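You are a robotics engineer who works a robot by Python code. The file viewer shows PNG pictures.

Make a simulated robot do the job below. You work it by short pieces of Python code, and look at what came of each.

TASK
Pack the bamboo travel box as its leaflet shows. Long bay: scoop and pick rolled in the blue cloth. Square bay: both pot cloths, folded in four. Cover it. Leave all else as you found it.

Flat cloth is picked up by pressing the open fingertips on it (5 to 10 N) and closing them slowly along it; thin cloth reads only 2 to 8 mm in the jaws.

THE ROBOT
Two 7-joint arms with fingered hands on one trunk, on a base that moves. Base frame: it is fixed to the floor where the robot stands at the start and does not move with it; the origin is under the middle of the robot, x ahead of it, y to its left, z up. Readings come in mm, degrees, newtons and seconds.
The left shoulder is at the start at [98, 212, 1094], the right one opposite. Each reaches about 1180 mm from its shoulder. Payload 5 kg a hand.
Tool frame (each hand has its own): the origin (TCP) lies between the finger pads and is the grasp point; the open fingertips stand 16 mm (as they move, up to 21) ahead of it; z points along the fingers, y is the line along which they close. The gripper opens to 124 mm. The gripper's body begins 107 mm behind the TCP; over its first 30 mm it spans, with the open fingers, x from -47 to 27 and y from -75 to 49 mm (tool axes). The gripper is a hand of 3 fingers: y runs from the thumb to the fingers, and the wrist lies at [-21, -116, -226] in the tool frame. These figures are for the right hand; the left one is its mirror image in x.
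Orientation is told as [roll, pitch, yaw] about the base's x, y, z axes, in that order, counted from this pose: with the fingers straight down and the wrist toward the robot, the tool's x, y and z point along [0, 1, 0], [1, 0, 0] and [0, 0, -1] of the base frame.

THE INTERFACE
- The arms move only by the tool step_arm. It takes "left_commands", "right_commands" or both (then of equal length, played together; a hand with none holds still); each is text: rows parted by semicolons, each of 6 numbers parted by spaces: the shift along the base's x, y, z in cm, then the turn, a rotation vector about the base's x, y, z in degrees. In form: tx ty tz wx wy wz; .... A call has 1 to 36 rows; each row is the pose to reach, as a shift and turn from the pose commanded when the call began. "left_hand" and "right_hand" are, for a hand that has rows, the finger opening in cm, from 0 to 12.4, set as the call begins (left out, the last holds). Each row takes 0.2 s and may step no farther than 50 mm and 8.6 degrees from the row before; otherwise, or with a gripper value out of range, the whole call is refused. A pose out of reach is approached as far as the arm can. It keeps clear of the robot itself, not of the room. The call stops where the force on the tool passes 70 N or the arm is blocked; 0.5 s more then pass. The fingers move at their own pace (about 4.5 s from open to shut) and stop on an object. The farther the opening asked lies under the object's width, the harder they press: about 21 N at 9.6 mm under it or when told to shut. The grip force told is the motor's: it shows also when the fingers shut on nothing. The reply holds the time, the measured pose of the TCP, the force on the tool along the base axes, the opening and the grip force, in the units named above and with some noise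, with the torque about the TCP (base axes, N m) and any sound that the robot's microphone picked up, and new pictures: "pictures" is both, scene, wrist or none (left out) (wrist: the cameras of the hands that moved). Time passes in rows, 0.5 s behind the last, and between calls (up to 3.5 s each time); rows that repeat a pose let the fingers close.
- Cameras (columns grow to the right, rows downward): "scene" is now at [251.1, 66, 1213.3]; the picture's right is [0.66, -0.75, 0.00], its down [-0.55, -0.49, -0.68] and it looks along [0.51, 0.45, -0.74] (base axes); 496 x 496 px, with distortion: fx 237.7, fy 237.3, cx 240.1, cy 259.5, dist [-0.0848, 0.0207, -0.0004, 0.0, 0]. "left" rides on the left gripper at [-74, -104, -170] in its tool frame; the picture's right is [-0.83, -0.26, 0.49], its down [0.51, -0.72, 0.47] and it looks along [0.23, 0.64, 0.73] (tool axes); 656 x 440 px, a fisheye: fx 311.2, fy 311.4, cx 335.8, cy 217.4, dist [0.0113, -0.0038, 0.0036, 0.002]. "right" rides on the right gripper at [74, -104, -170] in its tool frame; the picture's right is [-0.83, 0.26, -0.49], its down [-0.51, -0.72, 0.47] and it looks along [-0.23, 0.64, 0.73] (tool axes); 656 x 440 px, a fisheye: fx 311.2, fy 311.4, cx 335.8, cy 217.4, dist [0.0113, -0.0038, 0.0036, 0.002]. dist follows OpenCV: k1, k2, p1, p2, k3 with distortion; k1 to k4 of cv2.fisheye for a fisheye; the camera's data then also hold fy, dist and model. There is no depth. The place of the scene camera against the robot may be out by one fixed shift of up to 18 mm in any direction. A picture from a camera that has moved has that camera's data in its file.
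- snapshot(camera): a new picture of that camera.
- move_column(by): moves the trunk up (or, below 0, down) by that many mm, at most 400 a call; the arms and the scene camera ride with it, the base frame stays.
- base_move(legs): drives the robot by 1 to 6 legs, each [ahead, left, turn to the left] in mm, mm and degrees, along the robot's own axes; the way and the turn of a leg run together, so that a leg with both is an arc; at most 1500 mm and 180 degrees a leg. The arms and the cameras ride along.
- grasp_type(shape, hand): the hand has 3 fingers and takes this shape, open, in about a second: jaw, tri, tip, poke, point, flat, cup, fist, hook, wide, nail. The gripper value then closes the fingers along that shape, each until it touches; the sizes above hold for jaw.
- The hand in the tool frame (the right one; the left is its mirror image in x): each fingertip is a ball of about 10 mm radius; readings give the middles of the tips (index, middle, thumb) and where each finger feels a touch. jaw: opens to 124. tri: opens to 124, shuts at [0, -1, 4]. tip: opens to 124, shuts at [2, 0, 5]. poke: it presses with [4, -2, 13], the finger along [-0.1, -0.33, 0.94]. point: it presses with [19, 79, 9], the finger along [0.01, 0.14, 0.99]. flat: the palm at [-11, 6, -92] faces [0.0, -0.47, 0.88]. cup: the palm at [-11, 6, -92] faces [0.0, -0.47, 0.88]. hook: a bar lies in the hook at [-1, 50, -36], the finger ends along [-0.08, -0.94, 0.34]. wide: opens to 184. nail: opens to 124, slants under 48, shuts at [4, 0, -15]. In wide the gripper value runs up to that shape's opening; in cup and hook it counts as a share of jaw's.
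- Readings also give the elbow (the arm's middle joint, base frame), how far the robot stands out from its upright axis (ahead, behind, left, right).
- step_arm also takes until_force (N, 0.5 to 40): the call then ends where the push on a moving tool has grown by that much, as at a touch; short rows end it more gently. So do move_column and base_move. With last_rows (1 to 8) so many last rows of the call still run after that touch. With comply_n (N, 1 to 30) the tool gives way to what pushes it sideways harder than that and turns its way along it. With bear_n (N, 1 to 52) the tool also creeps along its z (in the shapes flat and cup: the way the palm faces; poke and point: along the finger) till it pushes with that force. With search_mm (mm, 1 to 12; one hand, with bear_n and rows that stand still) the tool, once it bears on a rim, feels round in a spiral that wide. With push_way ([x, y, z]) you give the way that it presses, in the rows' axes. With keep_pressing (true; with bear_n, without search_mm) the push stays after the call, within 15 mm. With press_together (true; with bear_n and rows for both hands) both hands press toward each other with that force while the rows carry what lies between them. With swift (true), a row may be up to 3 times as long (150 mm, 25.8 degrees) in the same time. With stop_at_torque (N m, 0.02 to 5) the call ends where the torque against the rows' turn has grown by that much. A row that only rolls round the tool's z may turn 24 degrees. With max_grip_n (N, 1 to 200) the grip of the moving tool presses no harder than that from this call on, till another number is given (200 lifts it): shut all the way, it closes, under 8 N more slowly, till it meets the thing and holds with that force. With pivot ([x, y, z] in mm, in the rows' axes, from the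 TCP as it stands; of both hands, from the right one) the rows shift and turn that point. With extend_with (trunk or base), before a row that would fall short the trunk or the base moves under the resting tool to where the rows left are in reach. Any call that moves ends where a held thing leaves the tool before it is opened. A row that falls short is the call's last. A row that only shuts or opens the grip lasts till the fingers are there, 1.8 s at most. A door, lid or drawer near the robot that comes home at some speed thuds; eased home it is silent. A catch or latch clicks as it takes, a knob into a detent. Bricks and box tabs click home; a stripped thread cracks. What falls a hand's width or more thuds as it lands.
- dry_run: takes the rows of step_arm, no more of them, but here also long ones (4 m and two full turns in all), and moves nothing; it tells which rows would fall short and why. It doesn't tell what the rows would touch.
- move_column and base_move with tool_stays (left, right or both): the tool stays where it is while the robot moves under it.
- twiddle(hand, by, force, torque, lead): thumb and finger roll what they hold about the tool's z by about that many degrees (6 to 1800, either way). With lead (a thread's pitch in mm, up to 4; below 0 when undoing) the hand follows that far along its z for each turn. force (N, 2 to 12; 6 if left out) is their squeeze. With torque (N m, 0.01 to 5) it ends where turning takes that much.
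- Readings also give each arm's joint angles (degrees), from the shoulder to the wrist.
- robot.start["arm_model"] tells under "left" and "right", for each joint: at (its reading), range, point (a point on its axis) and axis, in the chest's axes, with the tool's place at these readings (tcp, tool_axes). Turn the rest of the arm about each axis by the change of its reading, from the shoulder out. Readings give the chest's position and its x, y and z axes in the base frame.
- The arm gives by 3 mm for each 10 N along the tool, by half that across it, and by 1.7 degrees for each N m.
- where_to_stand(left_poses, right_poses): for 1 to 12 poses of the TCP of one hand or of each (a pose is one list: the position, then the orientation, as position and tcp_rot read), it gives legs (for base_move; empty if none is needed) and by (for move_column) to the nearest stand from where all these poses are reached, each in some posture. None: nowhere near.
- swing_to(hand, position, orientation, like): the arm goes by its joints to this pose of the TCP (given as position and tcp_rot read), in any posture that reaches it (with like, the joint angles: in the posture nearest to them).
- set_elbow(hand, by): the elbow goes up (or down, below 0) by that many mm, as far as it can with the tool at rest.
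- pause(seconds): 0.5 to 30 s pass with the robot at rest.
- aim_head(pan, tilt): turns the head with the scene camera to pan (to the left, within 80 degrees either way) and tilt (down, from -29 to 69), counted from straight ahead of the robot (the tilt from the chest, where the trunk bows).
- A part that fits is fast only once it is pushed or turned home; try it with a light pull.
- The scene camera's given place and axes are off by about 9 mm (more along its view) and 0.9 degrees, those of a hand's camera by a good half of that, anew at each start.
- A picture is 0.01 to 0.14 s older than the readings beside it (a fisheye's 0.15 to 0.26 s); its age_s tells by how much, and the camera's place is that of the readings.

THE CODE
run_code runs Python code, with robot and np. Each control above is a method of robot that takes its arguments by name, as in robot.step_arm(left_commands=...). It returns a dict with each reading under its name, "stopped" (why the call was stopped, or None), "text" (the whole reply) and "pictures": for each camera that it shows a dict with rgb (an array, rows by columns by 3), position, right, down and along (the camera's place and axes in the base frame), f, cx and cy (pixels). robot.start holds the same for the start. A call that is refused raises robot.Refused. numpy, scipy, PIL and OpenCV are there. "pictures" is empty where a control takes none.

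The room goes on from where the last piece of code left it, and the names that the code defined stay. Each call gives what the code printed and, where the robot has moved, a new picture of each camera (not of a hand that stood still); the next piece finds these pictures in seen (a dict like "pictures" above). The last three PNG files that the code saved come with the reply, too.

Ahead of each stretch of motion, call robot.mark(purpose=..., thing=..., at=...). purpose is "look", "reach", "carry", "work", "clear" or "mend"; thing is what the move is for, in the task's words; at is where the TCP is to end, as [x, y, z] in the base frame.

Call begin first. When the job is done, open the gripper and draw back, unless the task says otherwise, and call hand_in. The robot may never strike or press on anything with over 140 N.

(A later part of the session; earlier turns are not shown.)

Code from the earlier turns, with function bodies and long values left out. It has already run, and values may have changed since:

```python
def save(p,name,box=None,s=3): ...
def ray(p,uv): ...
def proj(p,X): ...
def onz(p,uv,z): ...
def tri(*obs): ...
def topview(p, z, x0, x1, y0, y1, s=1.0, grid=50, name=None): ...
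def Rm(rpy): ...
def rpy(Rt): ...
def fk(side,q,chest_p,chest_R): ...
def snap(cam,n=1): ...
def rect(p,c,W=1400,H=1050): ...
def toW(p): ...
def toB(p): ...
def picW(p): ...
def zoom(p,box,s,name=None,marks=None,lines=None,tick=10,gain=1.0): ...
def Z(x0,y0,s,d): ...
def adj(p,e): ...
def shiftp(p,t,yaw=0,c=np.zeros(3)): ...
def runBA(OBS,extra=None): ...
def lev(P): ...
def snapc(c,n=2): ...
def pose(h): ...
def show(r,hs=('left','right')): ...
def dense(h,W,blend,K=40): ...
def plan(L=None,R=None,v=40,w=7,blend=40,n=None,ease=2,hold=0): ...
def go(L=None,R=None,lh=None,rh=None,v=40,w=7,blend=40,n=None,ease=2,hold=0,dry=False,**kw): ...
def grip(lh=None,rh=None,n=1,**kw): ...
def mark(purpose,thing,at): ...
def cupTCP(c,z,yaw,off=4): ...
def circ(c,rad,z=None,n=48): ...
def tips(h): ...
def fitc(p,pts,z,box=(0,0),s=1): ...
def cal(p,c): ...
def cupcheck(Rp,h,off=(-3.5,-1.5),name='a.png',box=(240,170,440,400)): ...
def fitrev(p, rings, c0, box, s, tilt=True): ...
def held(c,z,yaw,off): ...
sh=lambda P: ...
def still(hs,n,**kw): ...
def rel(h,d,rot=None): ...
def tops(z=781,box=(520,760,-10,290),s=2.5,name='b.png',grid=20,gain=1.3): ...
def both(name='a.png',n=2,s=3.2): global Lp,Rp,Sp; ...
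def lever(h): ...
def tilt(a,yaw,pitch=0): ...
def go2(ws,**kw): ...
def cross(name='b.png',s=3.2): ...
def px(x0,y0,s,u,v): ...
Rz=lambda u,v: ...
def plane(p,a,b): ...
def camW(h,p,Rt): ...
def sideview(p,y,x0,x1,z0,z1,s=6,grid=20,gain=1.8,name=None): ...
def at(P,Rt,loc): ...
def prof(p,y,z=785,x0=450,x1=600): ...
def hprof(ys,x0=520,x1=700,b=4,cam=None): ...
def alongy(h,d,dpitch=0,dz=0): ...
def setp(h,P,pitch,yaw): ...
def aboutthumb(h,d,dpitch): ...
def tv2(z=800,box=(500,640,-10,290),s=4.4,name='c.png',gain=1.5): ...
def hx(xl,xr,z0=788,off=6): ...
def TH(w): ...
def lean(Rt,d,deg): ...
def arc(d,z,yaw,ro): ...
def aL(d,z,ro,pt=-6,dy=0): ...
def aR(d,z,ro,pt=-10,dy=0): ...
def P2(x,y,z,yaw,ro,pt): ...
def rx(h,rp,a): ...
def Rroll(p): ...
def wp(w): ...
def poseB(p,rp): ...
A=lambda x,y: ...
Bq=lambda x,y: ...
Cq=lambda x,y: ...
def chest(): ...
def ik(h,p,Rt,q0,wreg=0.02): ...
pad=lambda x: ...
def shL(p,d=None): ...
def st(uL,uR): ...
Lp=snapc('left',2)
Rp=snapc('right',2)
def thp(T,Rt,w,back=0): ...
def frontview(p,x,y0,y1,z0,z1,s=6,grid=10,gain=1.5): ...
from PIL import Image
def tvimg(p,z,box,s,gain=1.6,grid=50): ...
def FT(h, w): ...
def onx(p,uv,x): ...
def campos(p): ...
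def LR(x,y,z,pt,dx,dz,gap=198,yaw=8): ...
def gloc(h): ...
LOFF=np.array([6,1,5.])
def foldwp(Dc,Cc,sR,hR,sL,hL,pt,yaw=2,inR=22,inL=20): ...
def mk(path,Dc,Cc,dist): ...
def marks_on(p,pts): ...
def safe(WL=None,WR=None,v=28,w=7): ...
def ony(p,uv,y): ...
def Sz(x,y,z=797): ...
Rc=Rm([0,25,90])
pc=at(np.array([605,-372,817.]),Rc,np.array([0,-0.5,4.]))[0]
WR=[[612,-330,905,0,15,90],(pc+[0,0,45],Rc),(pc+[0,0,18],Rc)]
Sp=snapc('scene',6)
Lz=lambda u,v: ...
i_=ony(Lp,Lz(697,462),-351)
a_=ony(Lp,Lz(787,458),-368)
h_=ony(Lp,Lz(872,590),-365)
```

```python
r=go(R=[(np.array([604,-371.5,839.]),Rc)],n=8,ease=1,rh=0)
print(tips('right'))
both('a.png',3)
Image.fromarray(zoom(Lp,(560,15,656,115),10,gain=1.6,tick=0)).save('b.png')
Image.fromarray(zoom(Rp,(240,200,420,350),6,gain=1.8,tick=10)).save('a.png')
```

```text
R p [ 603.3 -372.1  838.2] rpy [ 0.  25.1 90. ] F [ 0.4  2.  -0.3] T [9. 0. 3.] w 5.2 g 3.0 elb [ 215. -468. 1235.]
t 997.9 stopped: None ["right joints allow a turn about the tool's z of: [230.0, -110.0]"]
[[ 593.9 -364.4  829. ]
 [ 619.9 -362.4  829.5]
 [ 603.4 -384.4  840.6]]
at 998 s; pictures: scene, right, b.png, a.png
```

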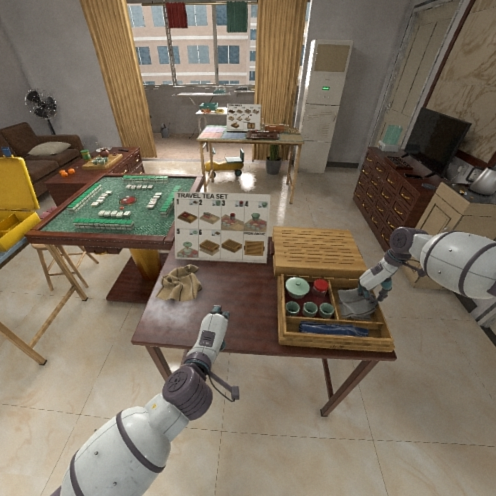

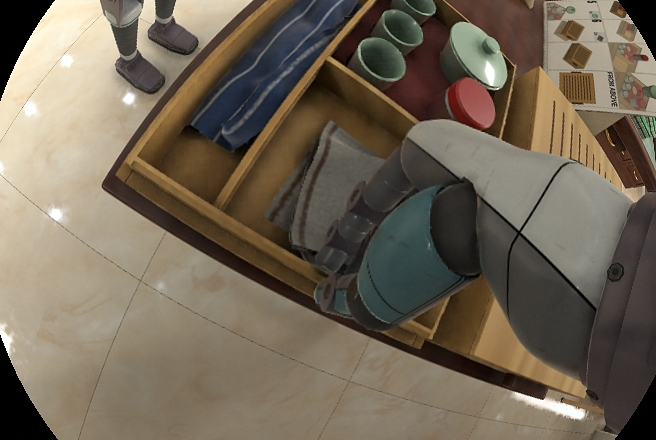

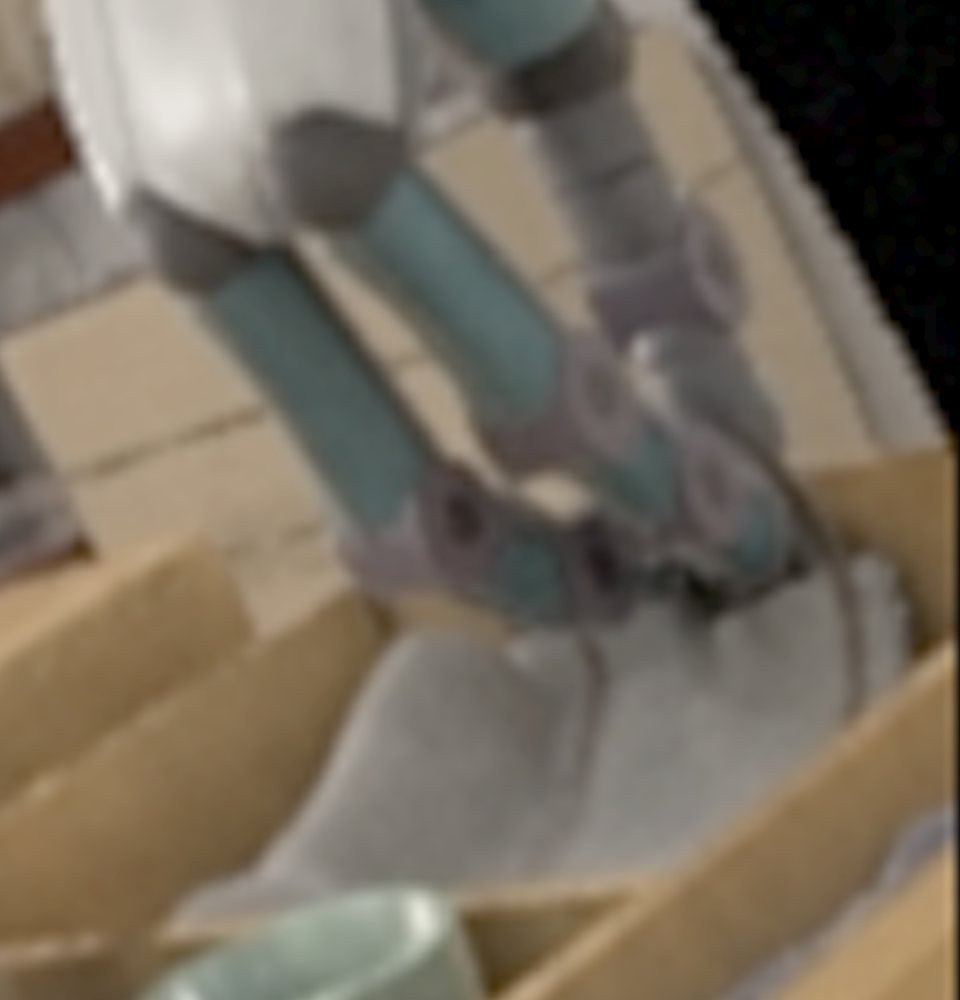

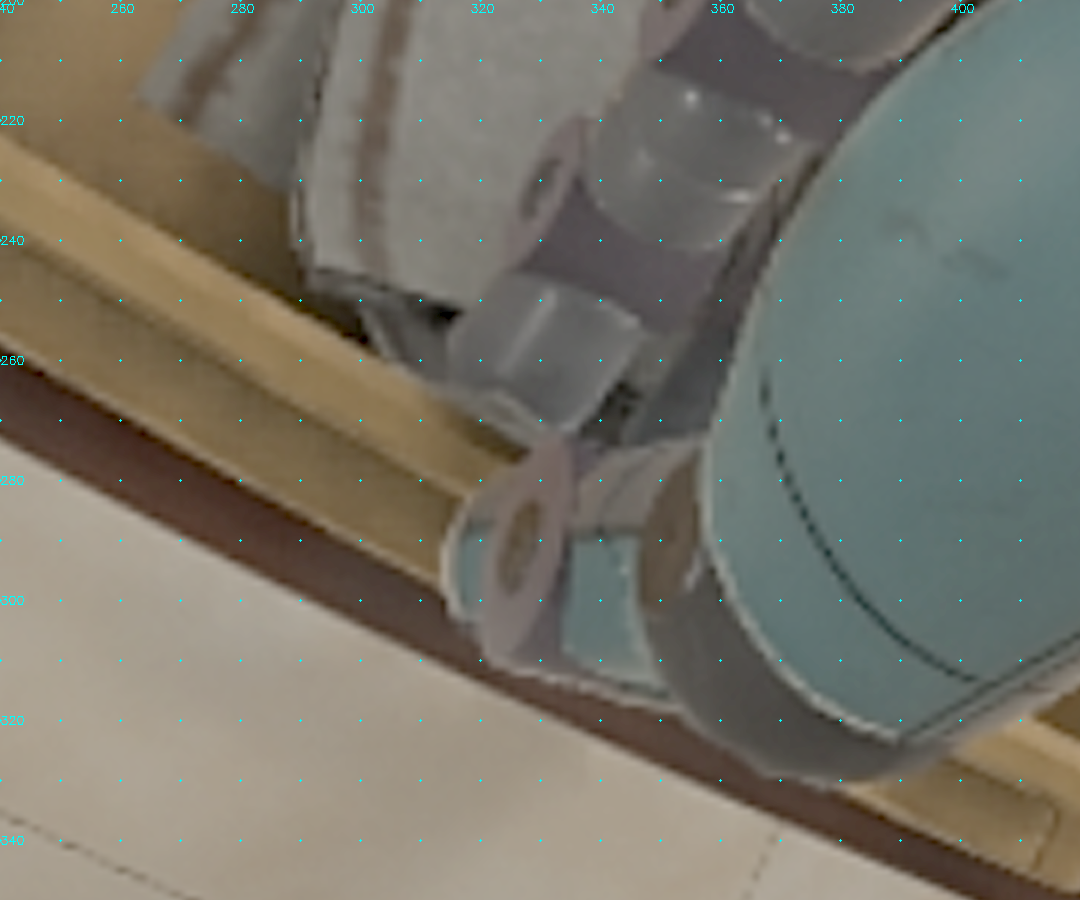

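```python
r=go(R=[(np.array([604,-371.5,852.]),Rc)],n=5,ease=1,rh=0)
r=still(['right'],3,rh=0,max_grip_n=16)
print(tips('right'))
both('a.png',3)
Image.fromarray(zoom(Lp,(560,5,656,105),10,gain=1.6,tick=0)).save('b.png')
Image.fromarray(zoom(Rp,(240,200,420,350),6,gain=1.8,tick=10)).save('a.png')
```

```text
R p [ 604.  -373.1  852.5] rpy [-0.  25.2 90. ] F [-0.1  0.  -0.2] T [ 1. -0.  5.] w 5.1 g 2.6 elb [ 214. -472. 1241.]
t 999.6 stopped: None ["right joints allow a turn about the tool's z of: [230.0, -110.0]"]
R p [ 604.2 -372.8  852.6] rpy [ 0.1 25.2 90. ] F [ 0.   0.1 -0.2] T [2. 3. 7.] w 2.1 g 15.1 elb [ 214. -472. 1241.]
t 1000.7 stopped: None ["right joints allow a turn about the tool's z of: [230.0, -110.0]"]
[[ 595.5 -368.1  845.4]
 [ 621.  -367.4  847.1]
 [ 603.9 -381.8  854.4]]
at 1001 s; pictures: scene, right, b.png, a.png
```

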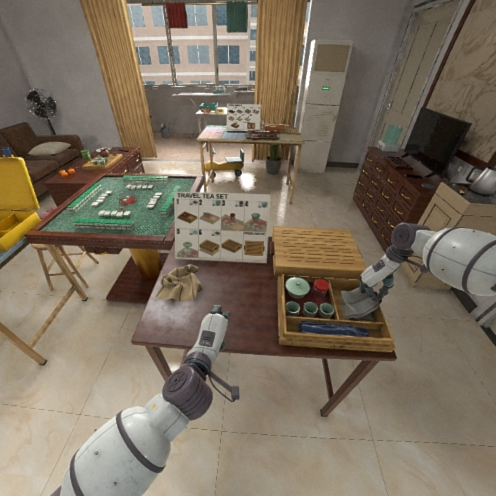

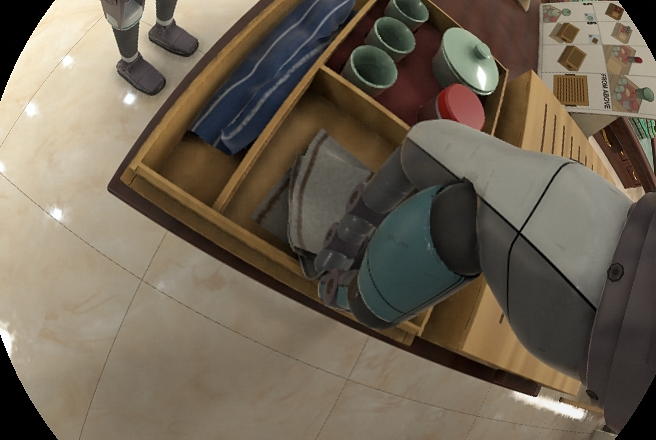

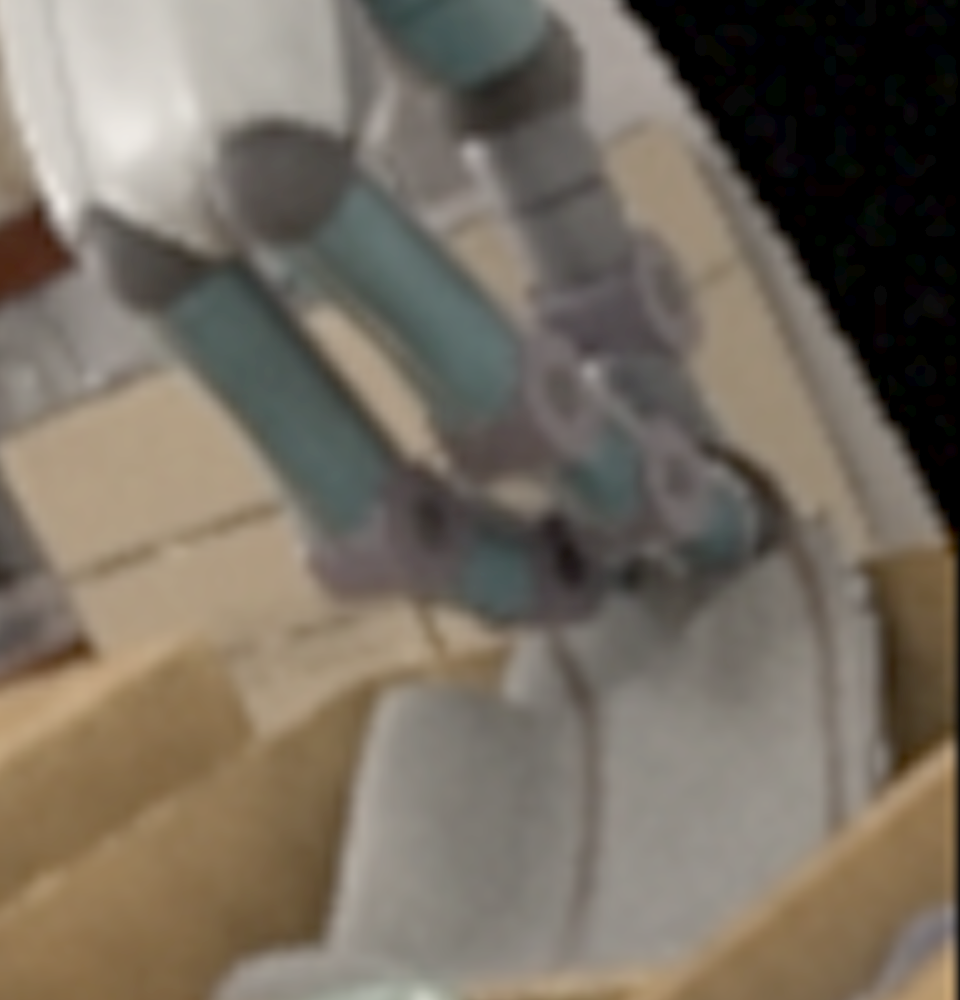

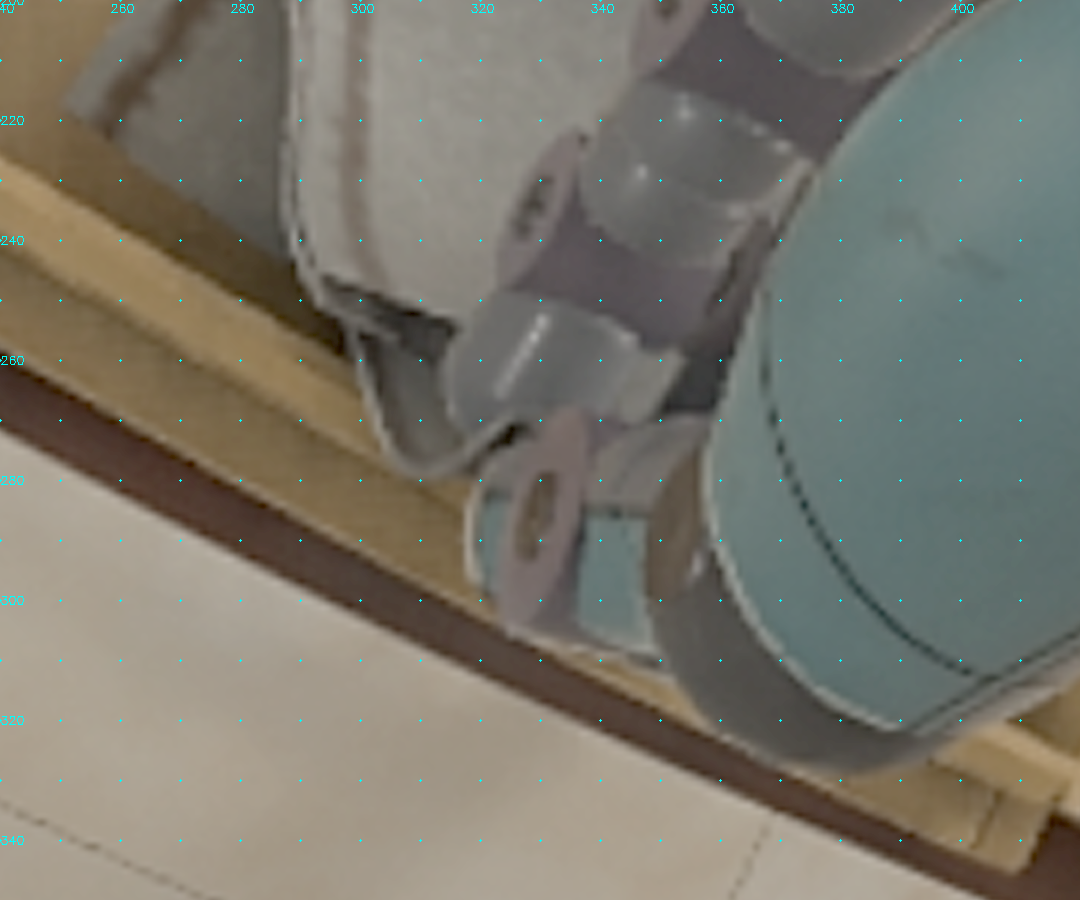

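```python
WR=[[604,-360,900,0,20,90],[600,-315,1000,0,5,80],[590,-295,1100,0,-10,65],[575,-285,1190,0,-22,50]]
mark('mend','grey pot cloth',[575,-285,1190])
if safe(None,WR,22):
    r=go(R=WR,v=20,hold=1)
both('a.png',1)
Image.fromarray(np.hstack([Lp['rgb'],Rp['rgb']])).save('a.png')
Image.fromarray(zoom(Sp,(270,150,496,380),4.5,gain=1.4,tick=0)).save('c.png')
```

```text
R p [ 575.  -285.3 1190. ] rpy [ -0.4 -22.1  50. ] F [ 1.1  0.3 -1. ] T [ 4.  8. 11.] w 0.0 g 16.5 elb [  48. -586. 1329.]
t 1005.5 stopped: None ["right joints allow a turn about the tool's z of: [180.0, -150.0]"]
at 1006 s; pictures: scene, right, a.png, c.png
```

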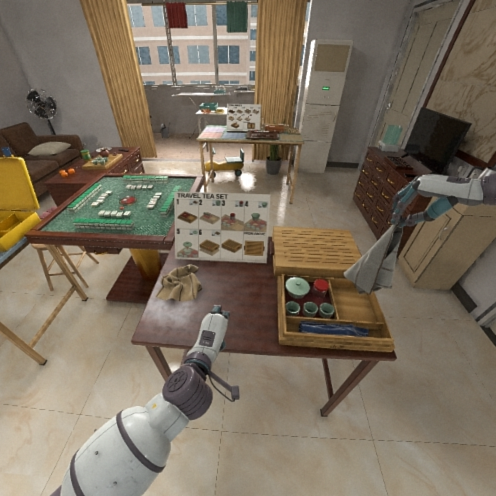

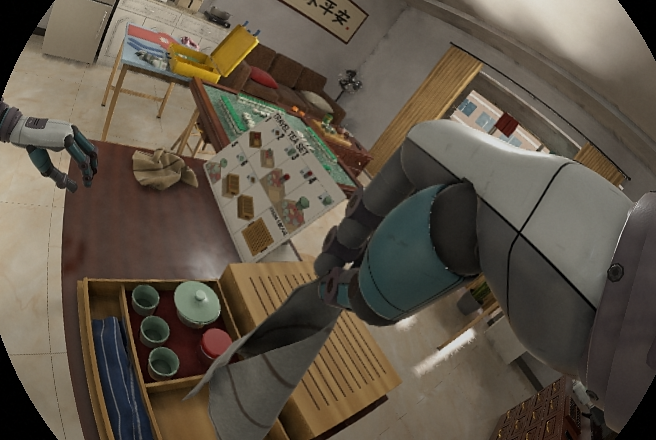

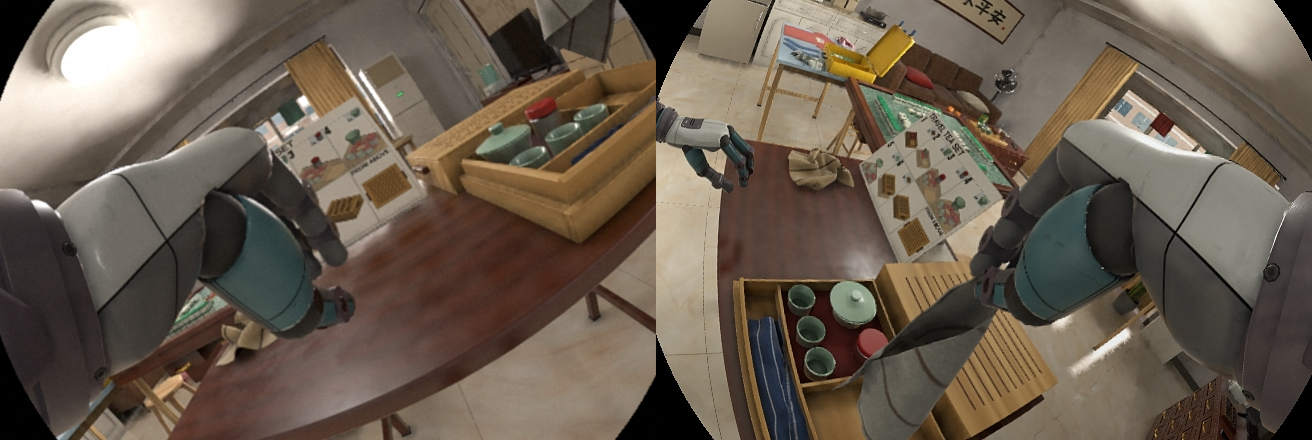

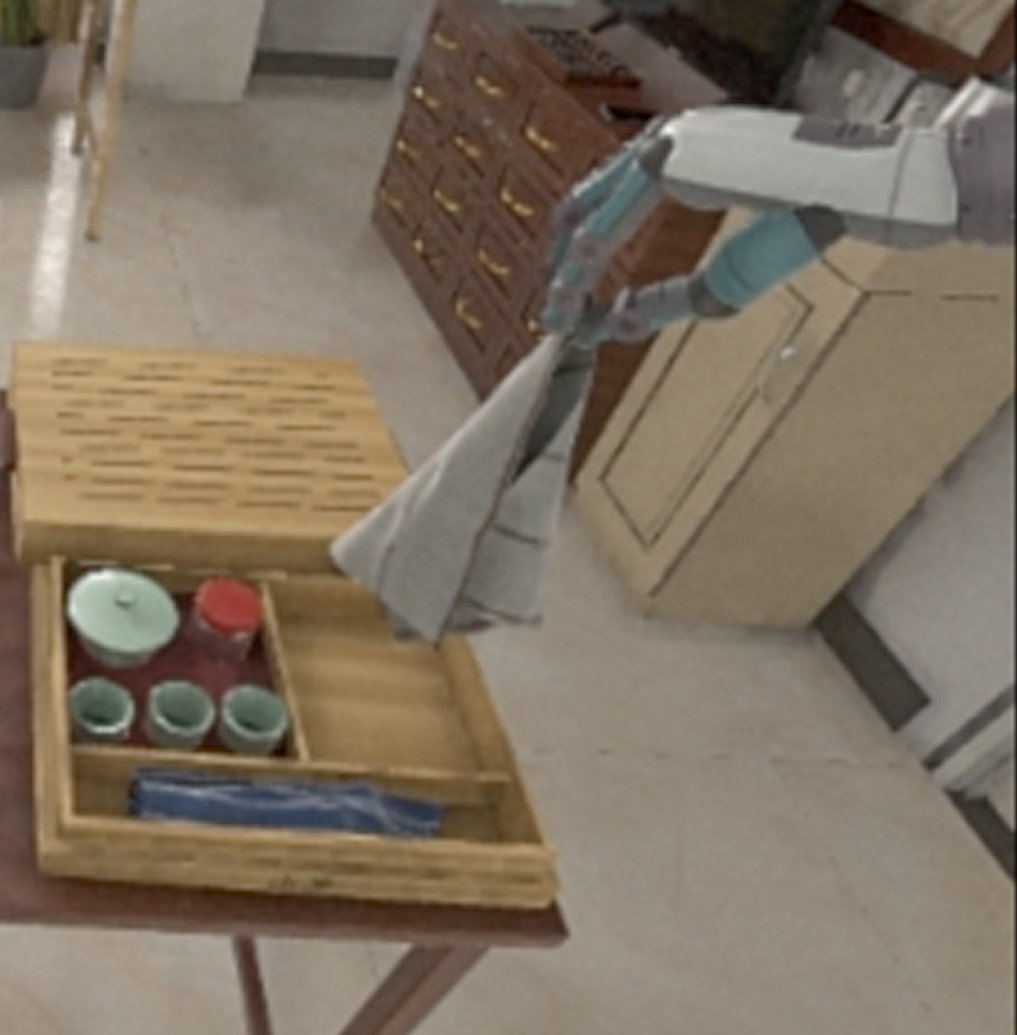

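```python
def RZX(z,x):
    z=np.array(z,float); z/=np.linalg.norm(z); x=np.array(x,float); x-=z*(x@z); x/=np.linalg.norm(x)
    return np.column_stack([x,np.cross(z,x),z])
Rla=RZX([0.72,-0.55,-0.40],[0.1,0.3,-1])
print(rpy(Rla))
WR=[[550,-130,1200,0,-28,25],[535,20,1190,0,-32,0],[530,70,1140,0,-34,-12]]
WL=[(np.array([400,265,915.]),Rla)]
mark('mend','grey pot cloth',[530,70,1140])
if safe(WL,WR,22):
    r=go(L=WL,R=WR,v=20,lh=50,ease=3,hold=1)
robot.pause(seconds=2)
both('a.png',1)
Image.fromarray(np.hstack([Lp['rgb'],Rp['rgb']])).save('a.png')
Image.fromarray(zoom(Sp,(170,170,350,370),5,gain=1.4,tick=10)).save('c.png')
```

```text
[-65.2 -15.8  45.4]
L p [400.  264.9 914.8] rpy [-65.  -15.9  45.2] F [1.5 0.6 1.6] T [  2.  32. -26.] w 49.2 g 0.1 elb [-276.  421.  944.]
R p [ 530.1   69.6 1140.5] rpy [ -0.3 -33.9 -11.8] F [ 0.7 -0.9 -1. ] T [ 5. -5. 21.] w 0.0 g 15.9 elb [ 289. -339. 1180.]
t 1011.7 stopped: None ["left joints allow a turn about the tool's z of: [280.0, -70.0]", "right joints allow a turn about the tool's z of: [10.0, -300.0]"]
at 1014 s; pictures: scene, right, left, a.png, c.png
```

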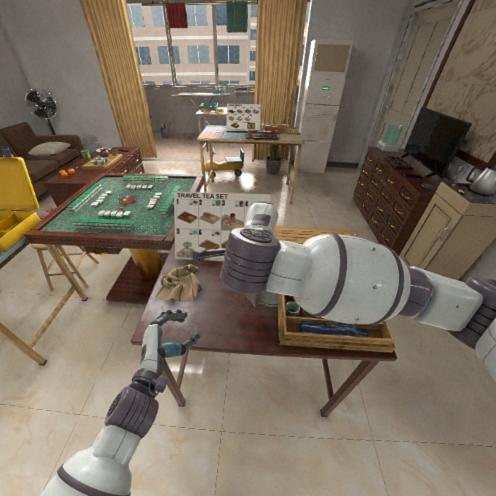

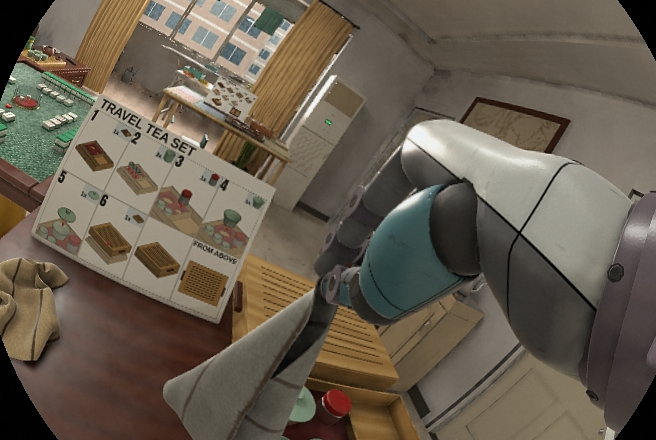

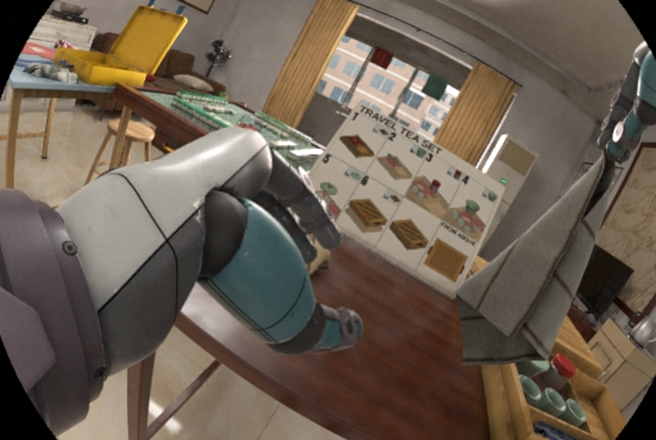

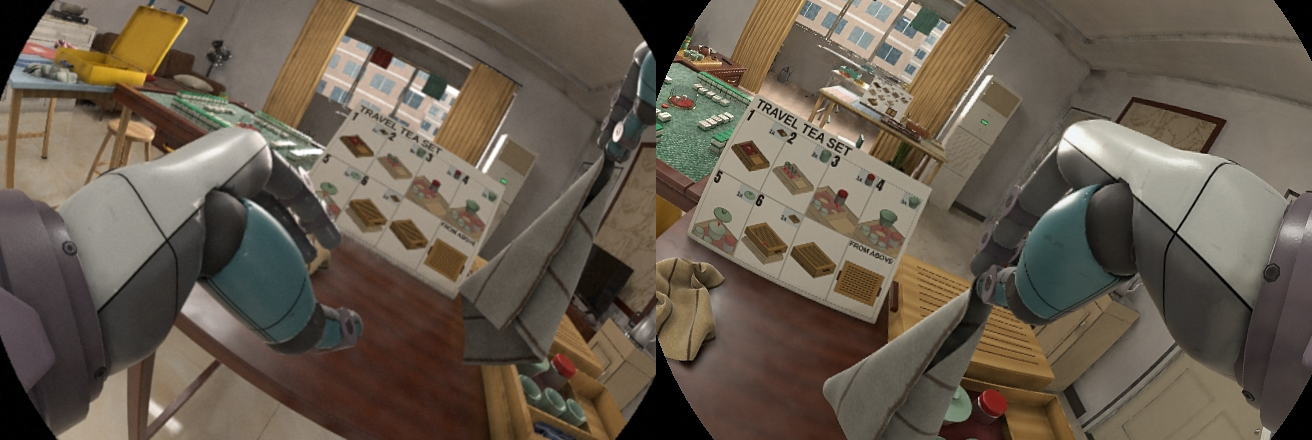

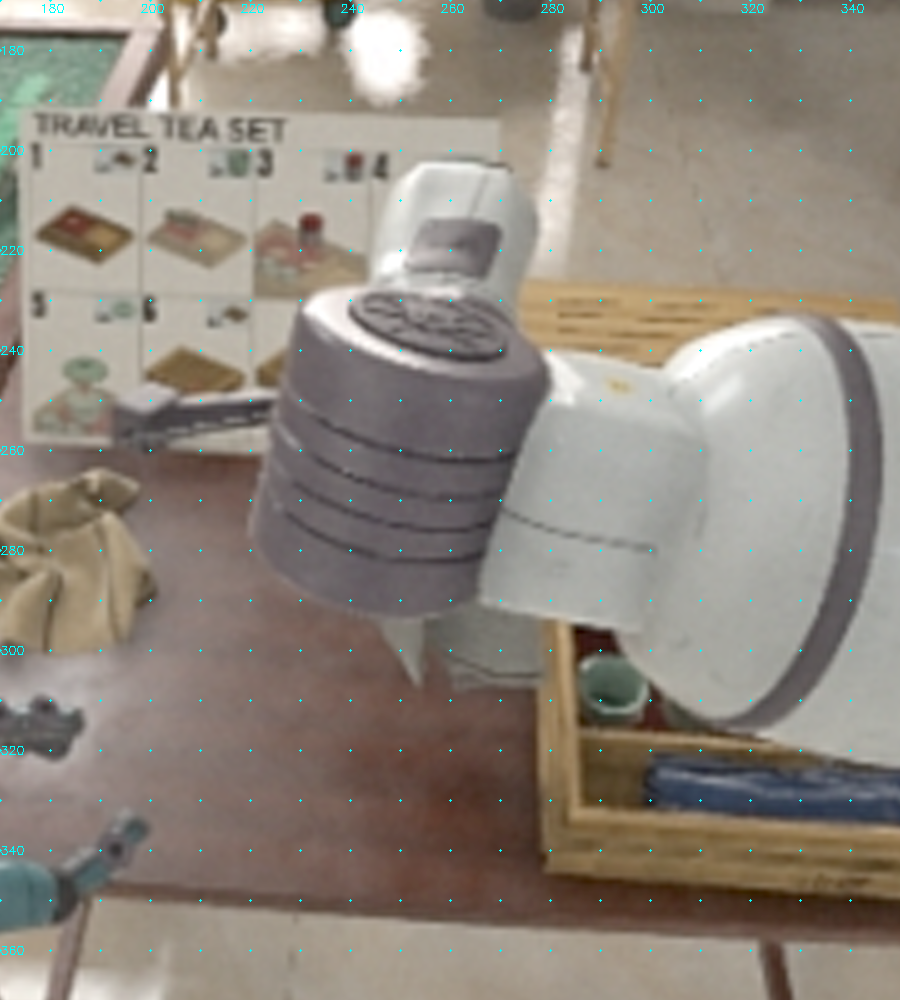

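```python
both('a.png',2)
Image.fromarray(zoom(Lp,(440,140,640,380),4.4,gain=1.8,tick=10)).save('a.png')
Image.fromarray(zoom(Rp,(150,270,350,440),5.5,gain=1.9,tick=10)).save('b.png')
Image.fromarray(zoom(Sp,(235,285,285,320),20,gain=1.5,tick=5)).save('c.png')
```

```text
at 1017 s; pictures: a.png, b.png, c.png
```

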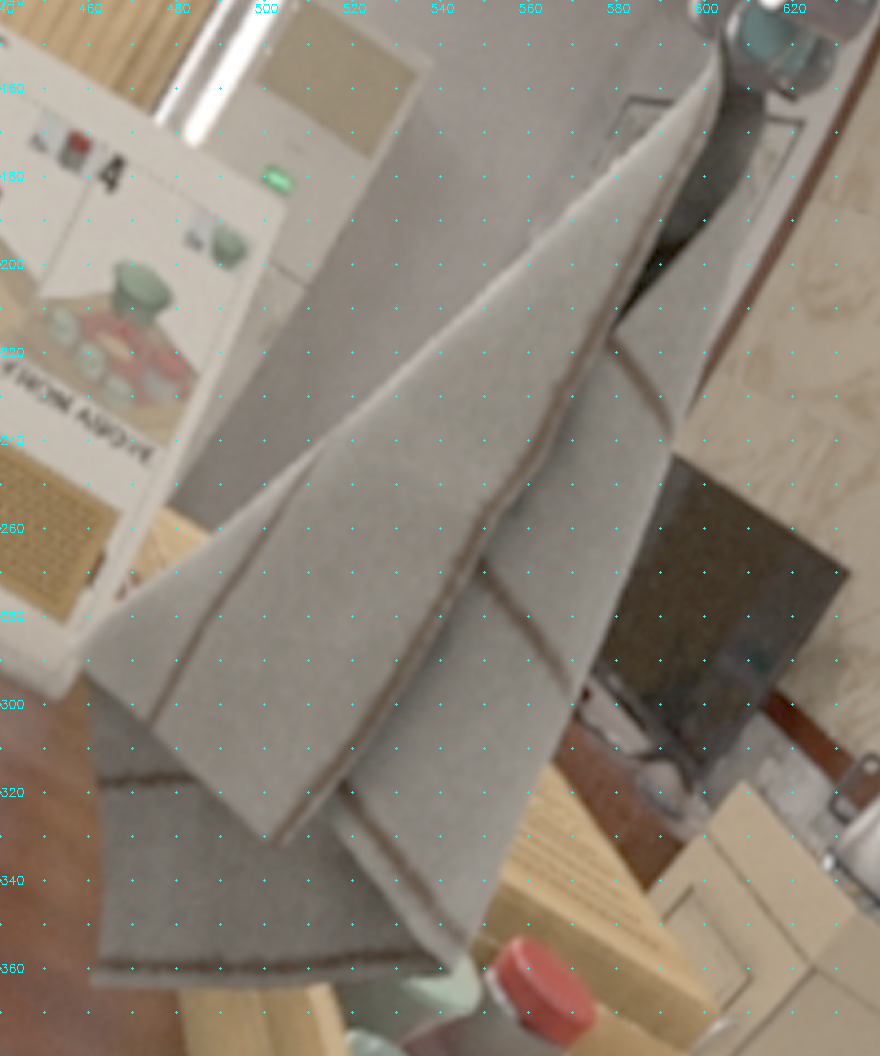

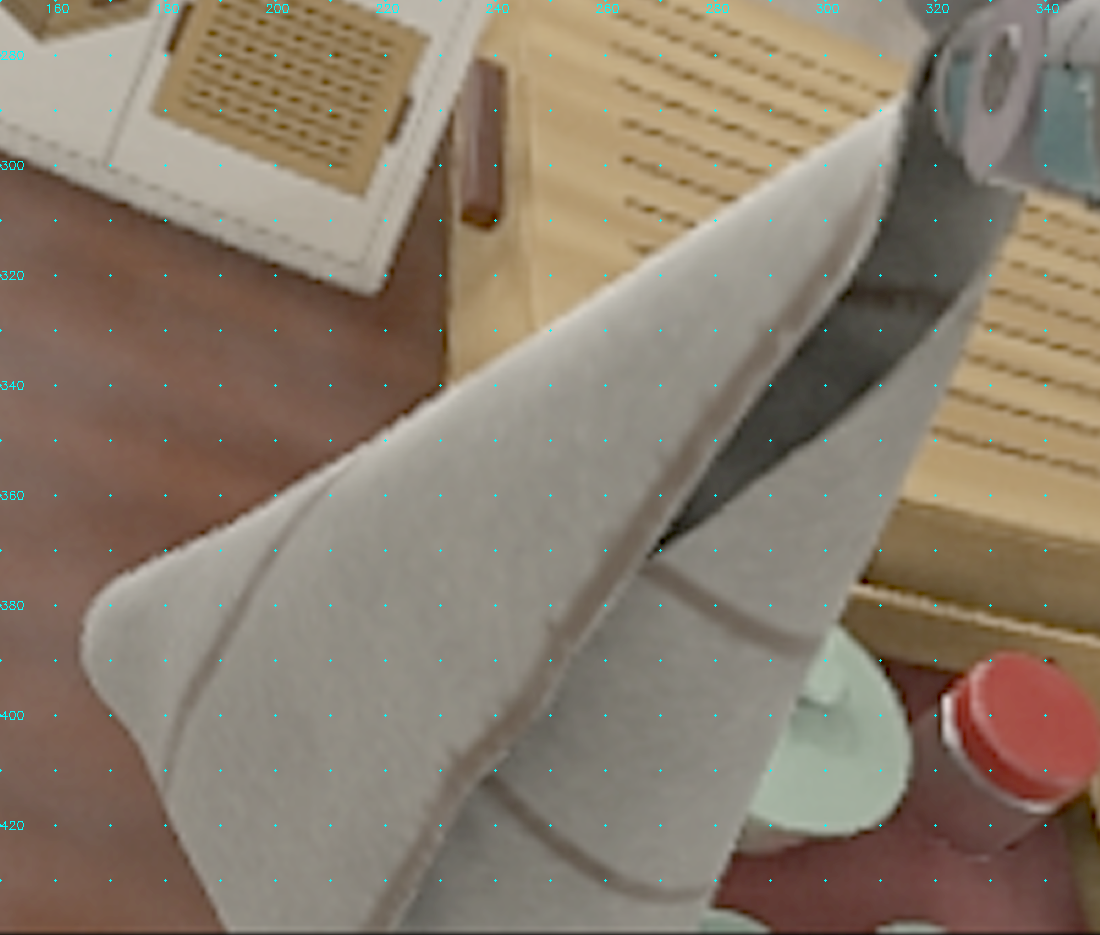

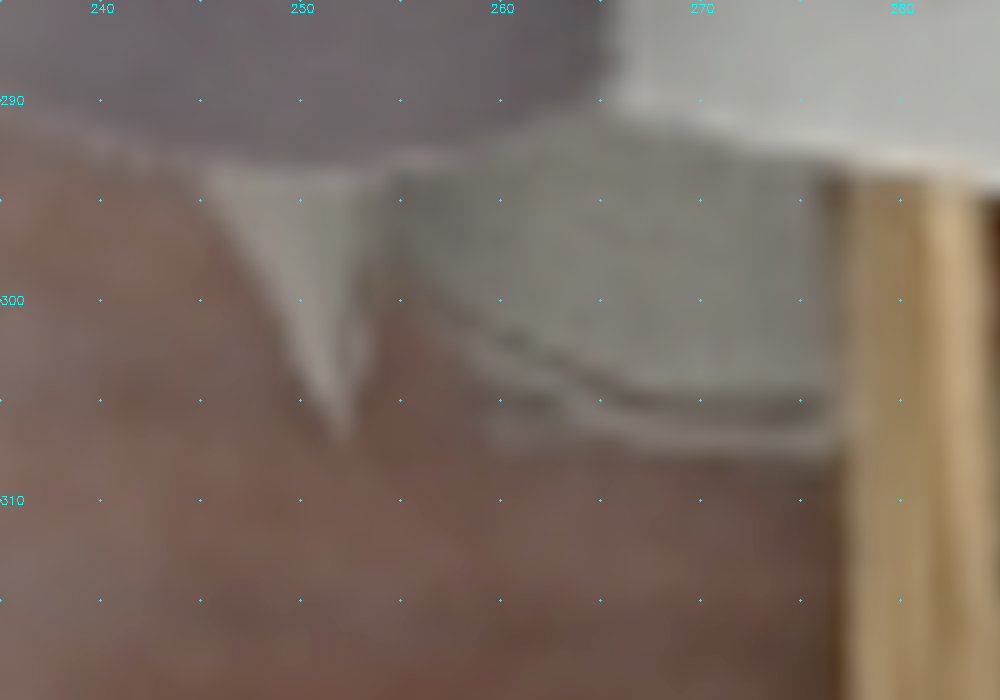

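```python
def shifted(p,off):
    q=dict(p); q['position']=np.array(p['position'])-off; return q
Ls=shifted(Lp,LOFF)
A_,e=tri((Ls,(503.5,332.5)),(shifted(Sp,np.array([6,0,0.])),(252,307))); print('A',A_,e)
S4,e=st((474,304),(180.5,414)); print('S4',S4,e)
gP=pose('right')[0]+pose('right')[1]@gloc('right'); print(gP,np.linalg.norm(A_-gP),np.linalg.norm(A_-S4))
def polymatch(pa,uv,pb,poly):
    best=None
    for a,b in zip(poly[:-1],poly[1:]):
        for t in np.linspace(0,1,30):
            q=np.array(a)*(1-t)+np.array(b)*t
            X,e=tri((pa,uv),(pb,q))
            if best is None or e.max()<best[1]: best=(X,e.max(),q)
    return best
hemL=[(603,160),(590,190),(577,218),(564,242),(551,260),(541,282),(530,300),(520,315),(503.5,332.5)]
for uv in [(303,320),(268,370),(247,402),(222,438)]:
    print(uv,polymatch(Rp,uv,Ls,hemL))
s4L=[(513,242),(500,262),(487,281),(474,304)]
for uv in [(210,358),(192,385)]: print('s4',uv,polymatch(Rp,uv,Ls,s4L))
for d in (215,225,235):
    o=campos(Ls); v=ray(Ls,(503.5,332.5)); b=(o-gP)@v; c=(o-gP)@(o-gP)-d*d
    print(d,[o+v*t for t in (-b-np.sqrt(max(b*b-c,0)),)], b*b-c)
```

```text
A [482.5  82.6 907.2] [0.1 0.1]
S4 [539.4 107.5 897.1] [1.2 1.2]
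[ 530.6   67.3 1138. ] 236.29327914920285 62.92559097855179
(303, 320) (array([ 640.3,   -0.3, 1009.7]), np.float64(0.0), array([561.8, 245.1]))
(268, 370) (array([559.3,  47. , 994.9]), np.float64(0.0), array([554.1, 255.7]))
(247, 402) (array([ 510.8,   74.8, 1000.9]), np.float64(0.0), array([555.9, 253.2]))
(222, 438) (array([ 471.3,   97.6, 1000.6]), np.float64(0.0), array([554.6, 255. ]))
s4 (210, 358) (array([565.5, 102.8, 979.5]), np.float64(0.8), array([513., 242.]))
s4 (192, 385) (array([524.9, 119.3, 983.5]), np.float64(0.5), array([513., 242.]))
215 [array([461.1,  95.8, 915.6])] -8893.16145840293
225 [array([461.1,  95.8, 915.6])] -4493.16145840293
235 [array([452.7, 100.8, 918.9])] 106.8385415970697
at 1017 s; pictures: none, as the robot has not moved
```

```python
Ss=shifted(Sp,np.array([6,0,0.]))
print(tri((Ls,(545,359)),(Ss,(277,307))))
print(polymatch(Ss,(260,303.5),Ls,[(545,359),(530,341),(515,322),(500,303)]))
print(polymatch(Ss,(266,306),Ls,[(545,359),(530,341),(515,322),(500,303)]))
print('wing s3 end',st((577,218),(268,373)),'wing s2',st((549,268),(238,412)))
u=(S4-A_)/np.linalg.norm(S4-A_); v=(gP-A_)/np.linalg.norm(gP-A_)
G=A_+15*u+18*v; print('grasp pt',G)
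Rlg=RZX([0.98,0.02,-0.2],-v); print(rpy(Rlg))
pg=at(G+LOFF,Rlg,np.array([0,-2,4.]))[0]
WL=[(pg-Rlg[:,2]*70+[0,25,0],Rlg),(pg-Rlg[:,2]*48,Rlg)]
print(pg,safe(WL+[(pg,Rlg)],None,22))
```

```text
(array([494.7,   3.7, 899.7]), array([0.8, 0.8]))
(array([491.9,  58.3, 915.2]), np.float64(0.1), array([522.8, 331.8]))
(array([486.9,  39.1, 910.6]), np.float64(0.0), array([533.1, 344.7]))
wing s3 end (array([ 513.8,   75.2, 1043.7]), array([0.5, 0.5])) wing s2 (array([508. ,  74.9, 984.2]), array([1.7, 1.7]))
grasp pt [499.7  87.4 922.4]
[-78.4  -3.9  90.4]
[501.8  90.3 928.3] True
at 1017 s; pictures: scene
```

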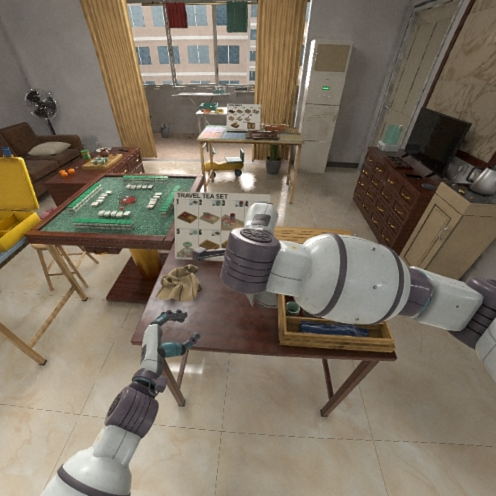

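```python
G=A_+15*u+15*v
pg=at(G+LOFF,Rlg,np.array([0,-1,4.]))[0]
WL=[(pg-Rlg[:,2]*85+[0,45,0],Rlg),(pg-Rlg[:,2]*48,Rlg)]
mark('mend','grey pot cloth',pg)
if safe(WL,None,22):
    r=go(L=WL,v=20,lh=34,blend=25)
La=Ls
both('a.png',2); Ls=shifted(Lp,LOFF)
print('A expected in L',proj(Ls,A_),'S4',proj(Ls,S4))
Image.fromarray(zoom(Lp,(260,130,520,400),4,gain=1.8,tick=10,marks=[tuple(proj(Ls,A_)),tuple(proj(Ls,G))])).save('a.png')
Image.fromarray(zoom(Sp,(225,280,285,330),16,gain=1.5,tick=5)).save('c.png')
```

```text
L p [453.9  89.3 935.1] rpy [-78.5  -3.7  90.5] F [1.4 0.6 1. ] T [-10.  19. -10.] w 35.4 g 0.1 elb [-86. 275. 892.]
t 1021.5 stopped: None ["left joints allow a turn about the tool's z of: [320.0, -10.0]"]
A expected in L [337.5 307.5] S4 [359.9 300.5]
Traceback (most recent call last):
  File "code391", line 10, in <module>
    Image.fromarray(zoom(Lp,(260,130,520,400),4,gain=1.8,tick=10,marks=[tuple(proj(Ls,A_)),tuple(proj(Ls,G))])).save('a.png')
                    ~~~~^^^^^^^^^^^^^^^^^^^^^^^^^^^^^^^^^^^^^^^^^^^^^^^^^^^^^^^^^^^^^^^^^^^^^^^^^^^^^^^^^^^^^^
  File "code10", line 18, in zoom
    for uv in proj(p,np.array(marks,float)).reshape(-1,2):
              ~~~~^^^^^^^^^^^^^^^^^^^^^^^^^
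  File "code2", line 20, in proj
    X=np.array(X,float); sh=X.shape[:-1]; X=X.reshape(-1,3)
                                            ~~~~~~~~~^^^^^^
ValueError: cannot reshape array of size 4 into shape (3)
at 1022 s; pictures: scene, left, a.png
```

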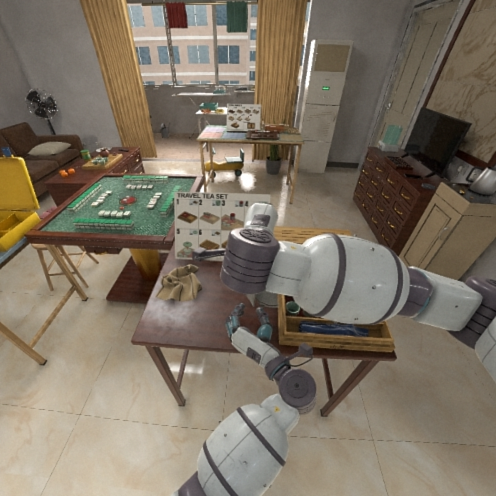

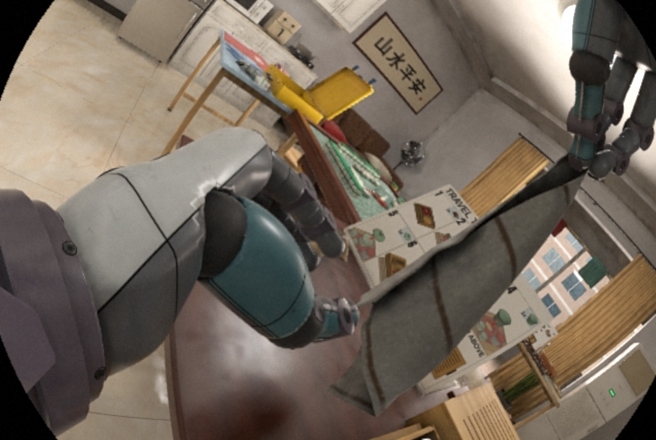

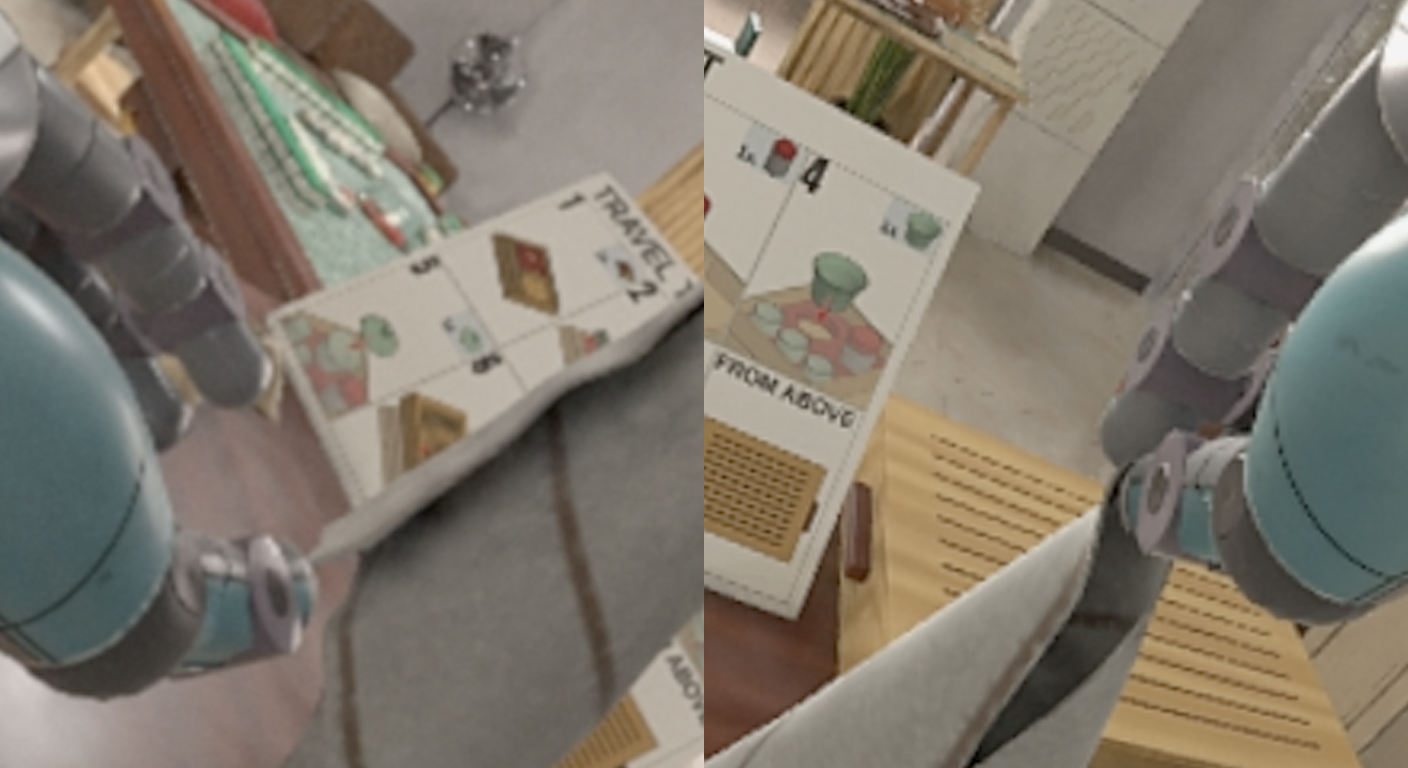

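```python
mk3=[A_+t*v for t in (0,15,30,60,90,120)]+[A_+t*u for t in (15,30,60)]
Image.fromarray(zoom(Ls,(290,190,480,360),6,gain=1.8,tick=10,marks=mk3)).save('a.png')
Image.fromarray(zoom(Sp,(220,280,285,345),14,gain=1.5,tick=5,marks=[A_+[6,0,0]]+list(tips('left')))).save('c.png')
```

```text
at 1022 s; pictures: a.png, c.png
```

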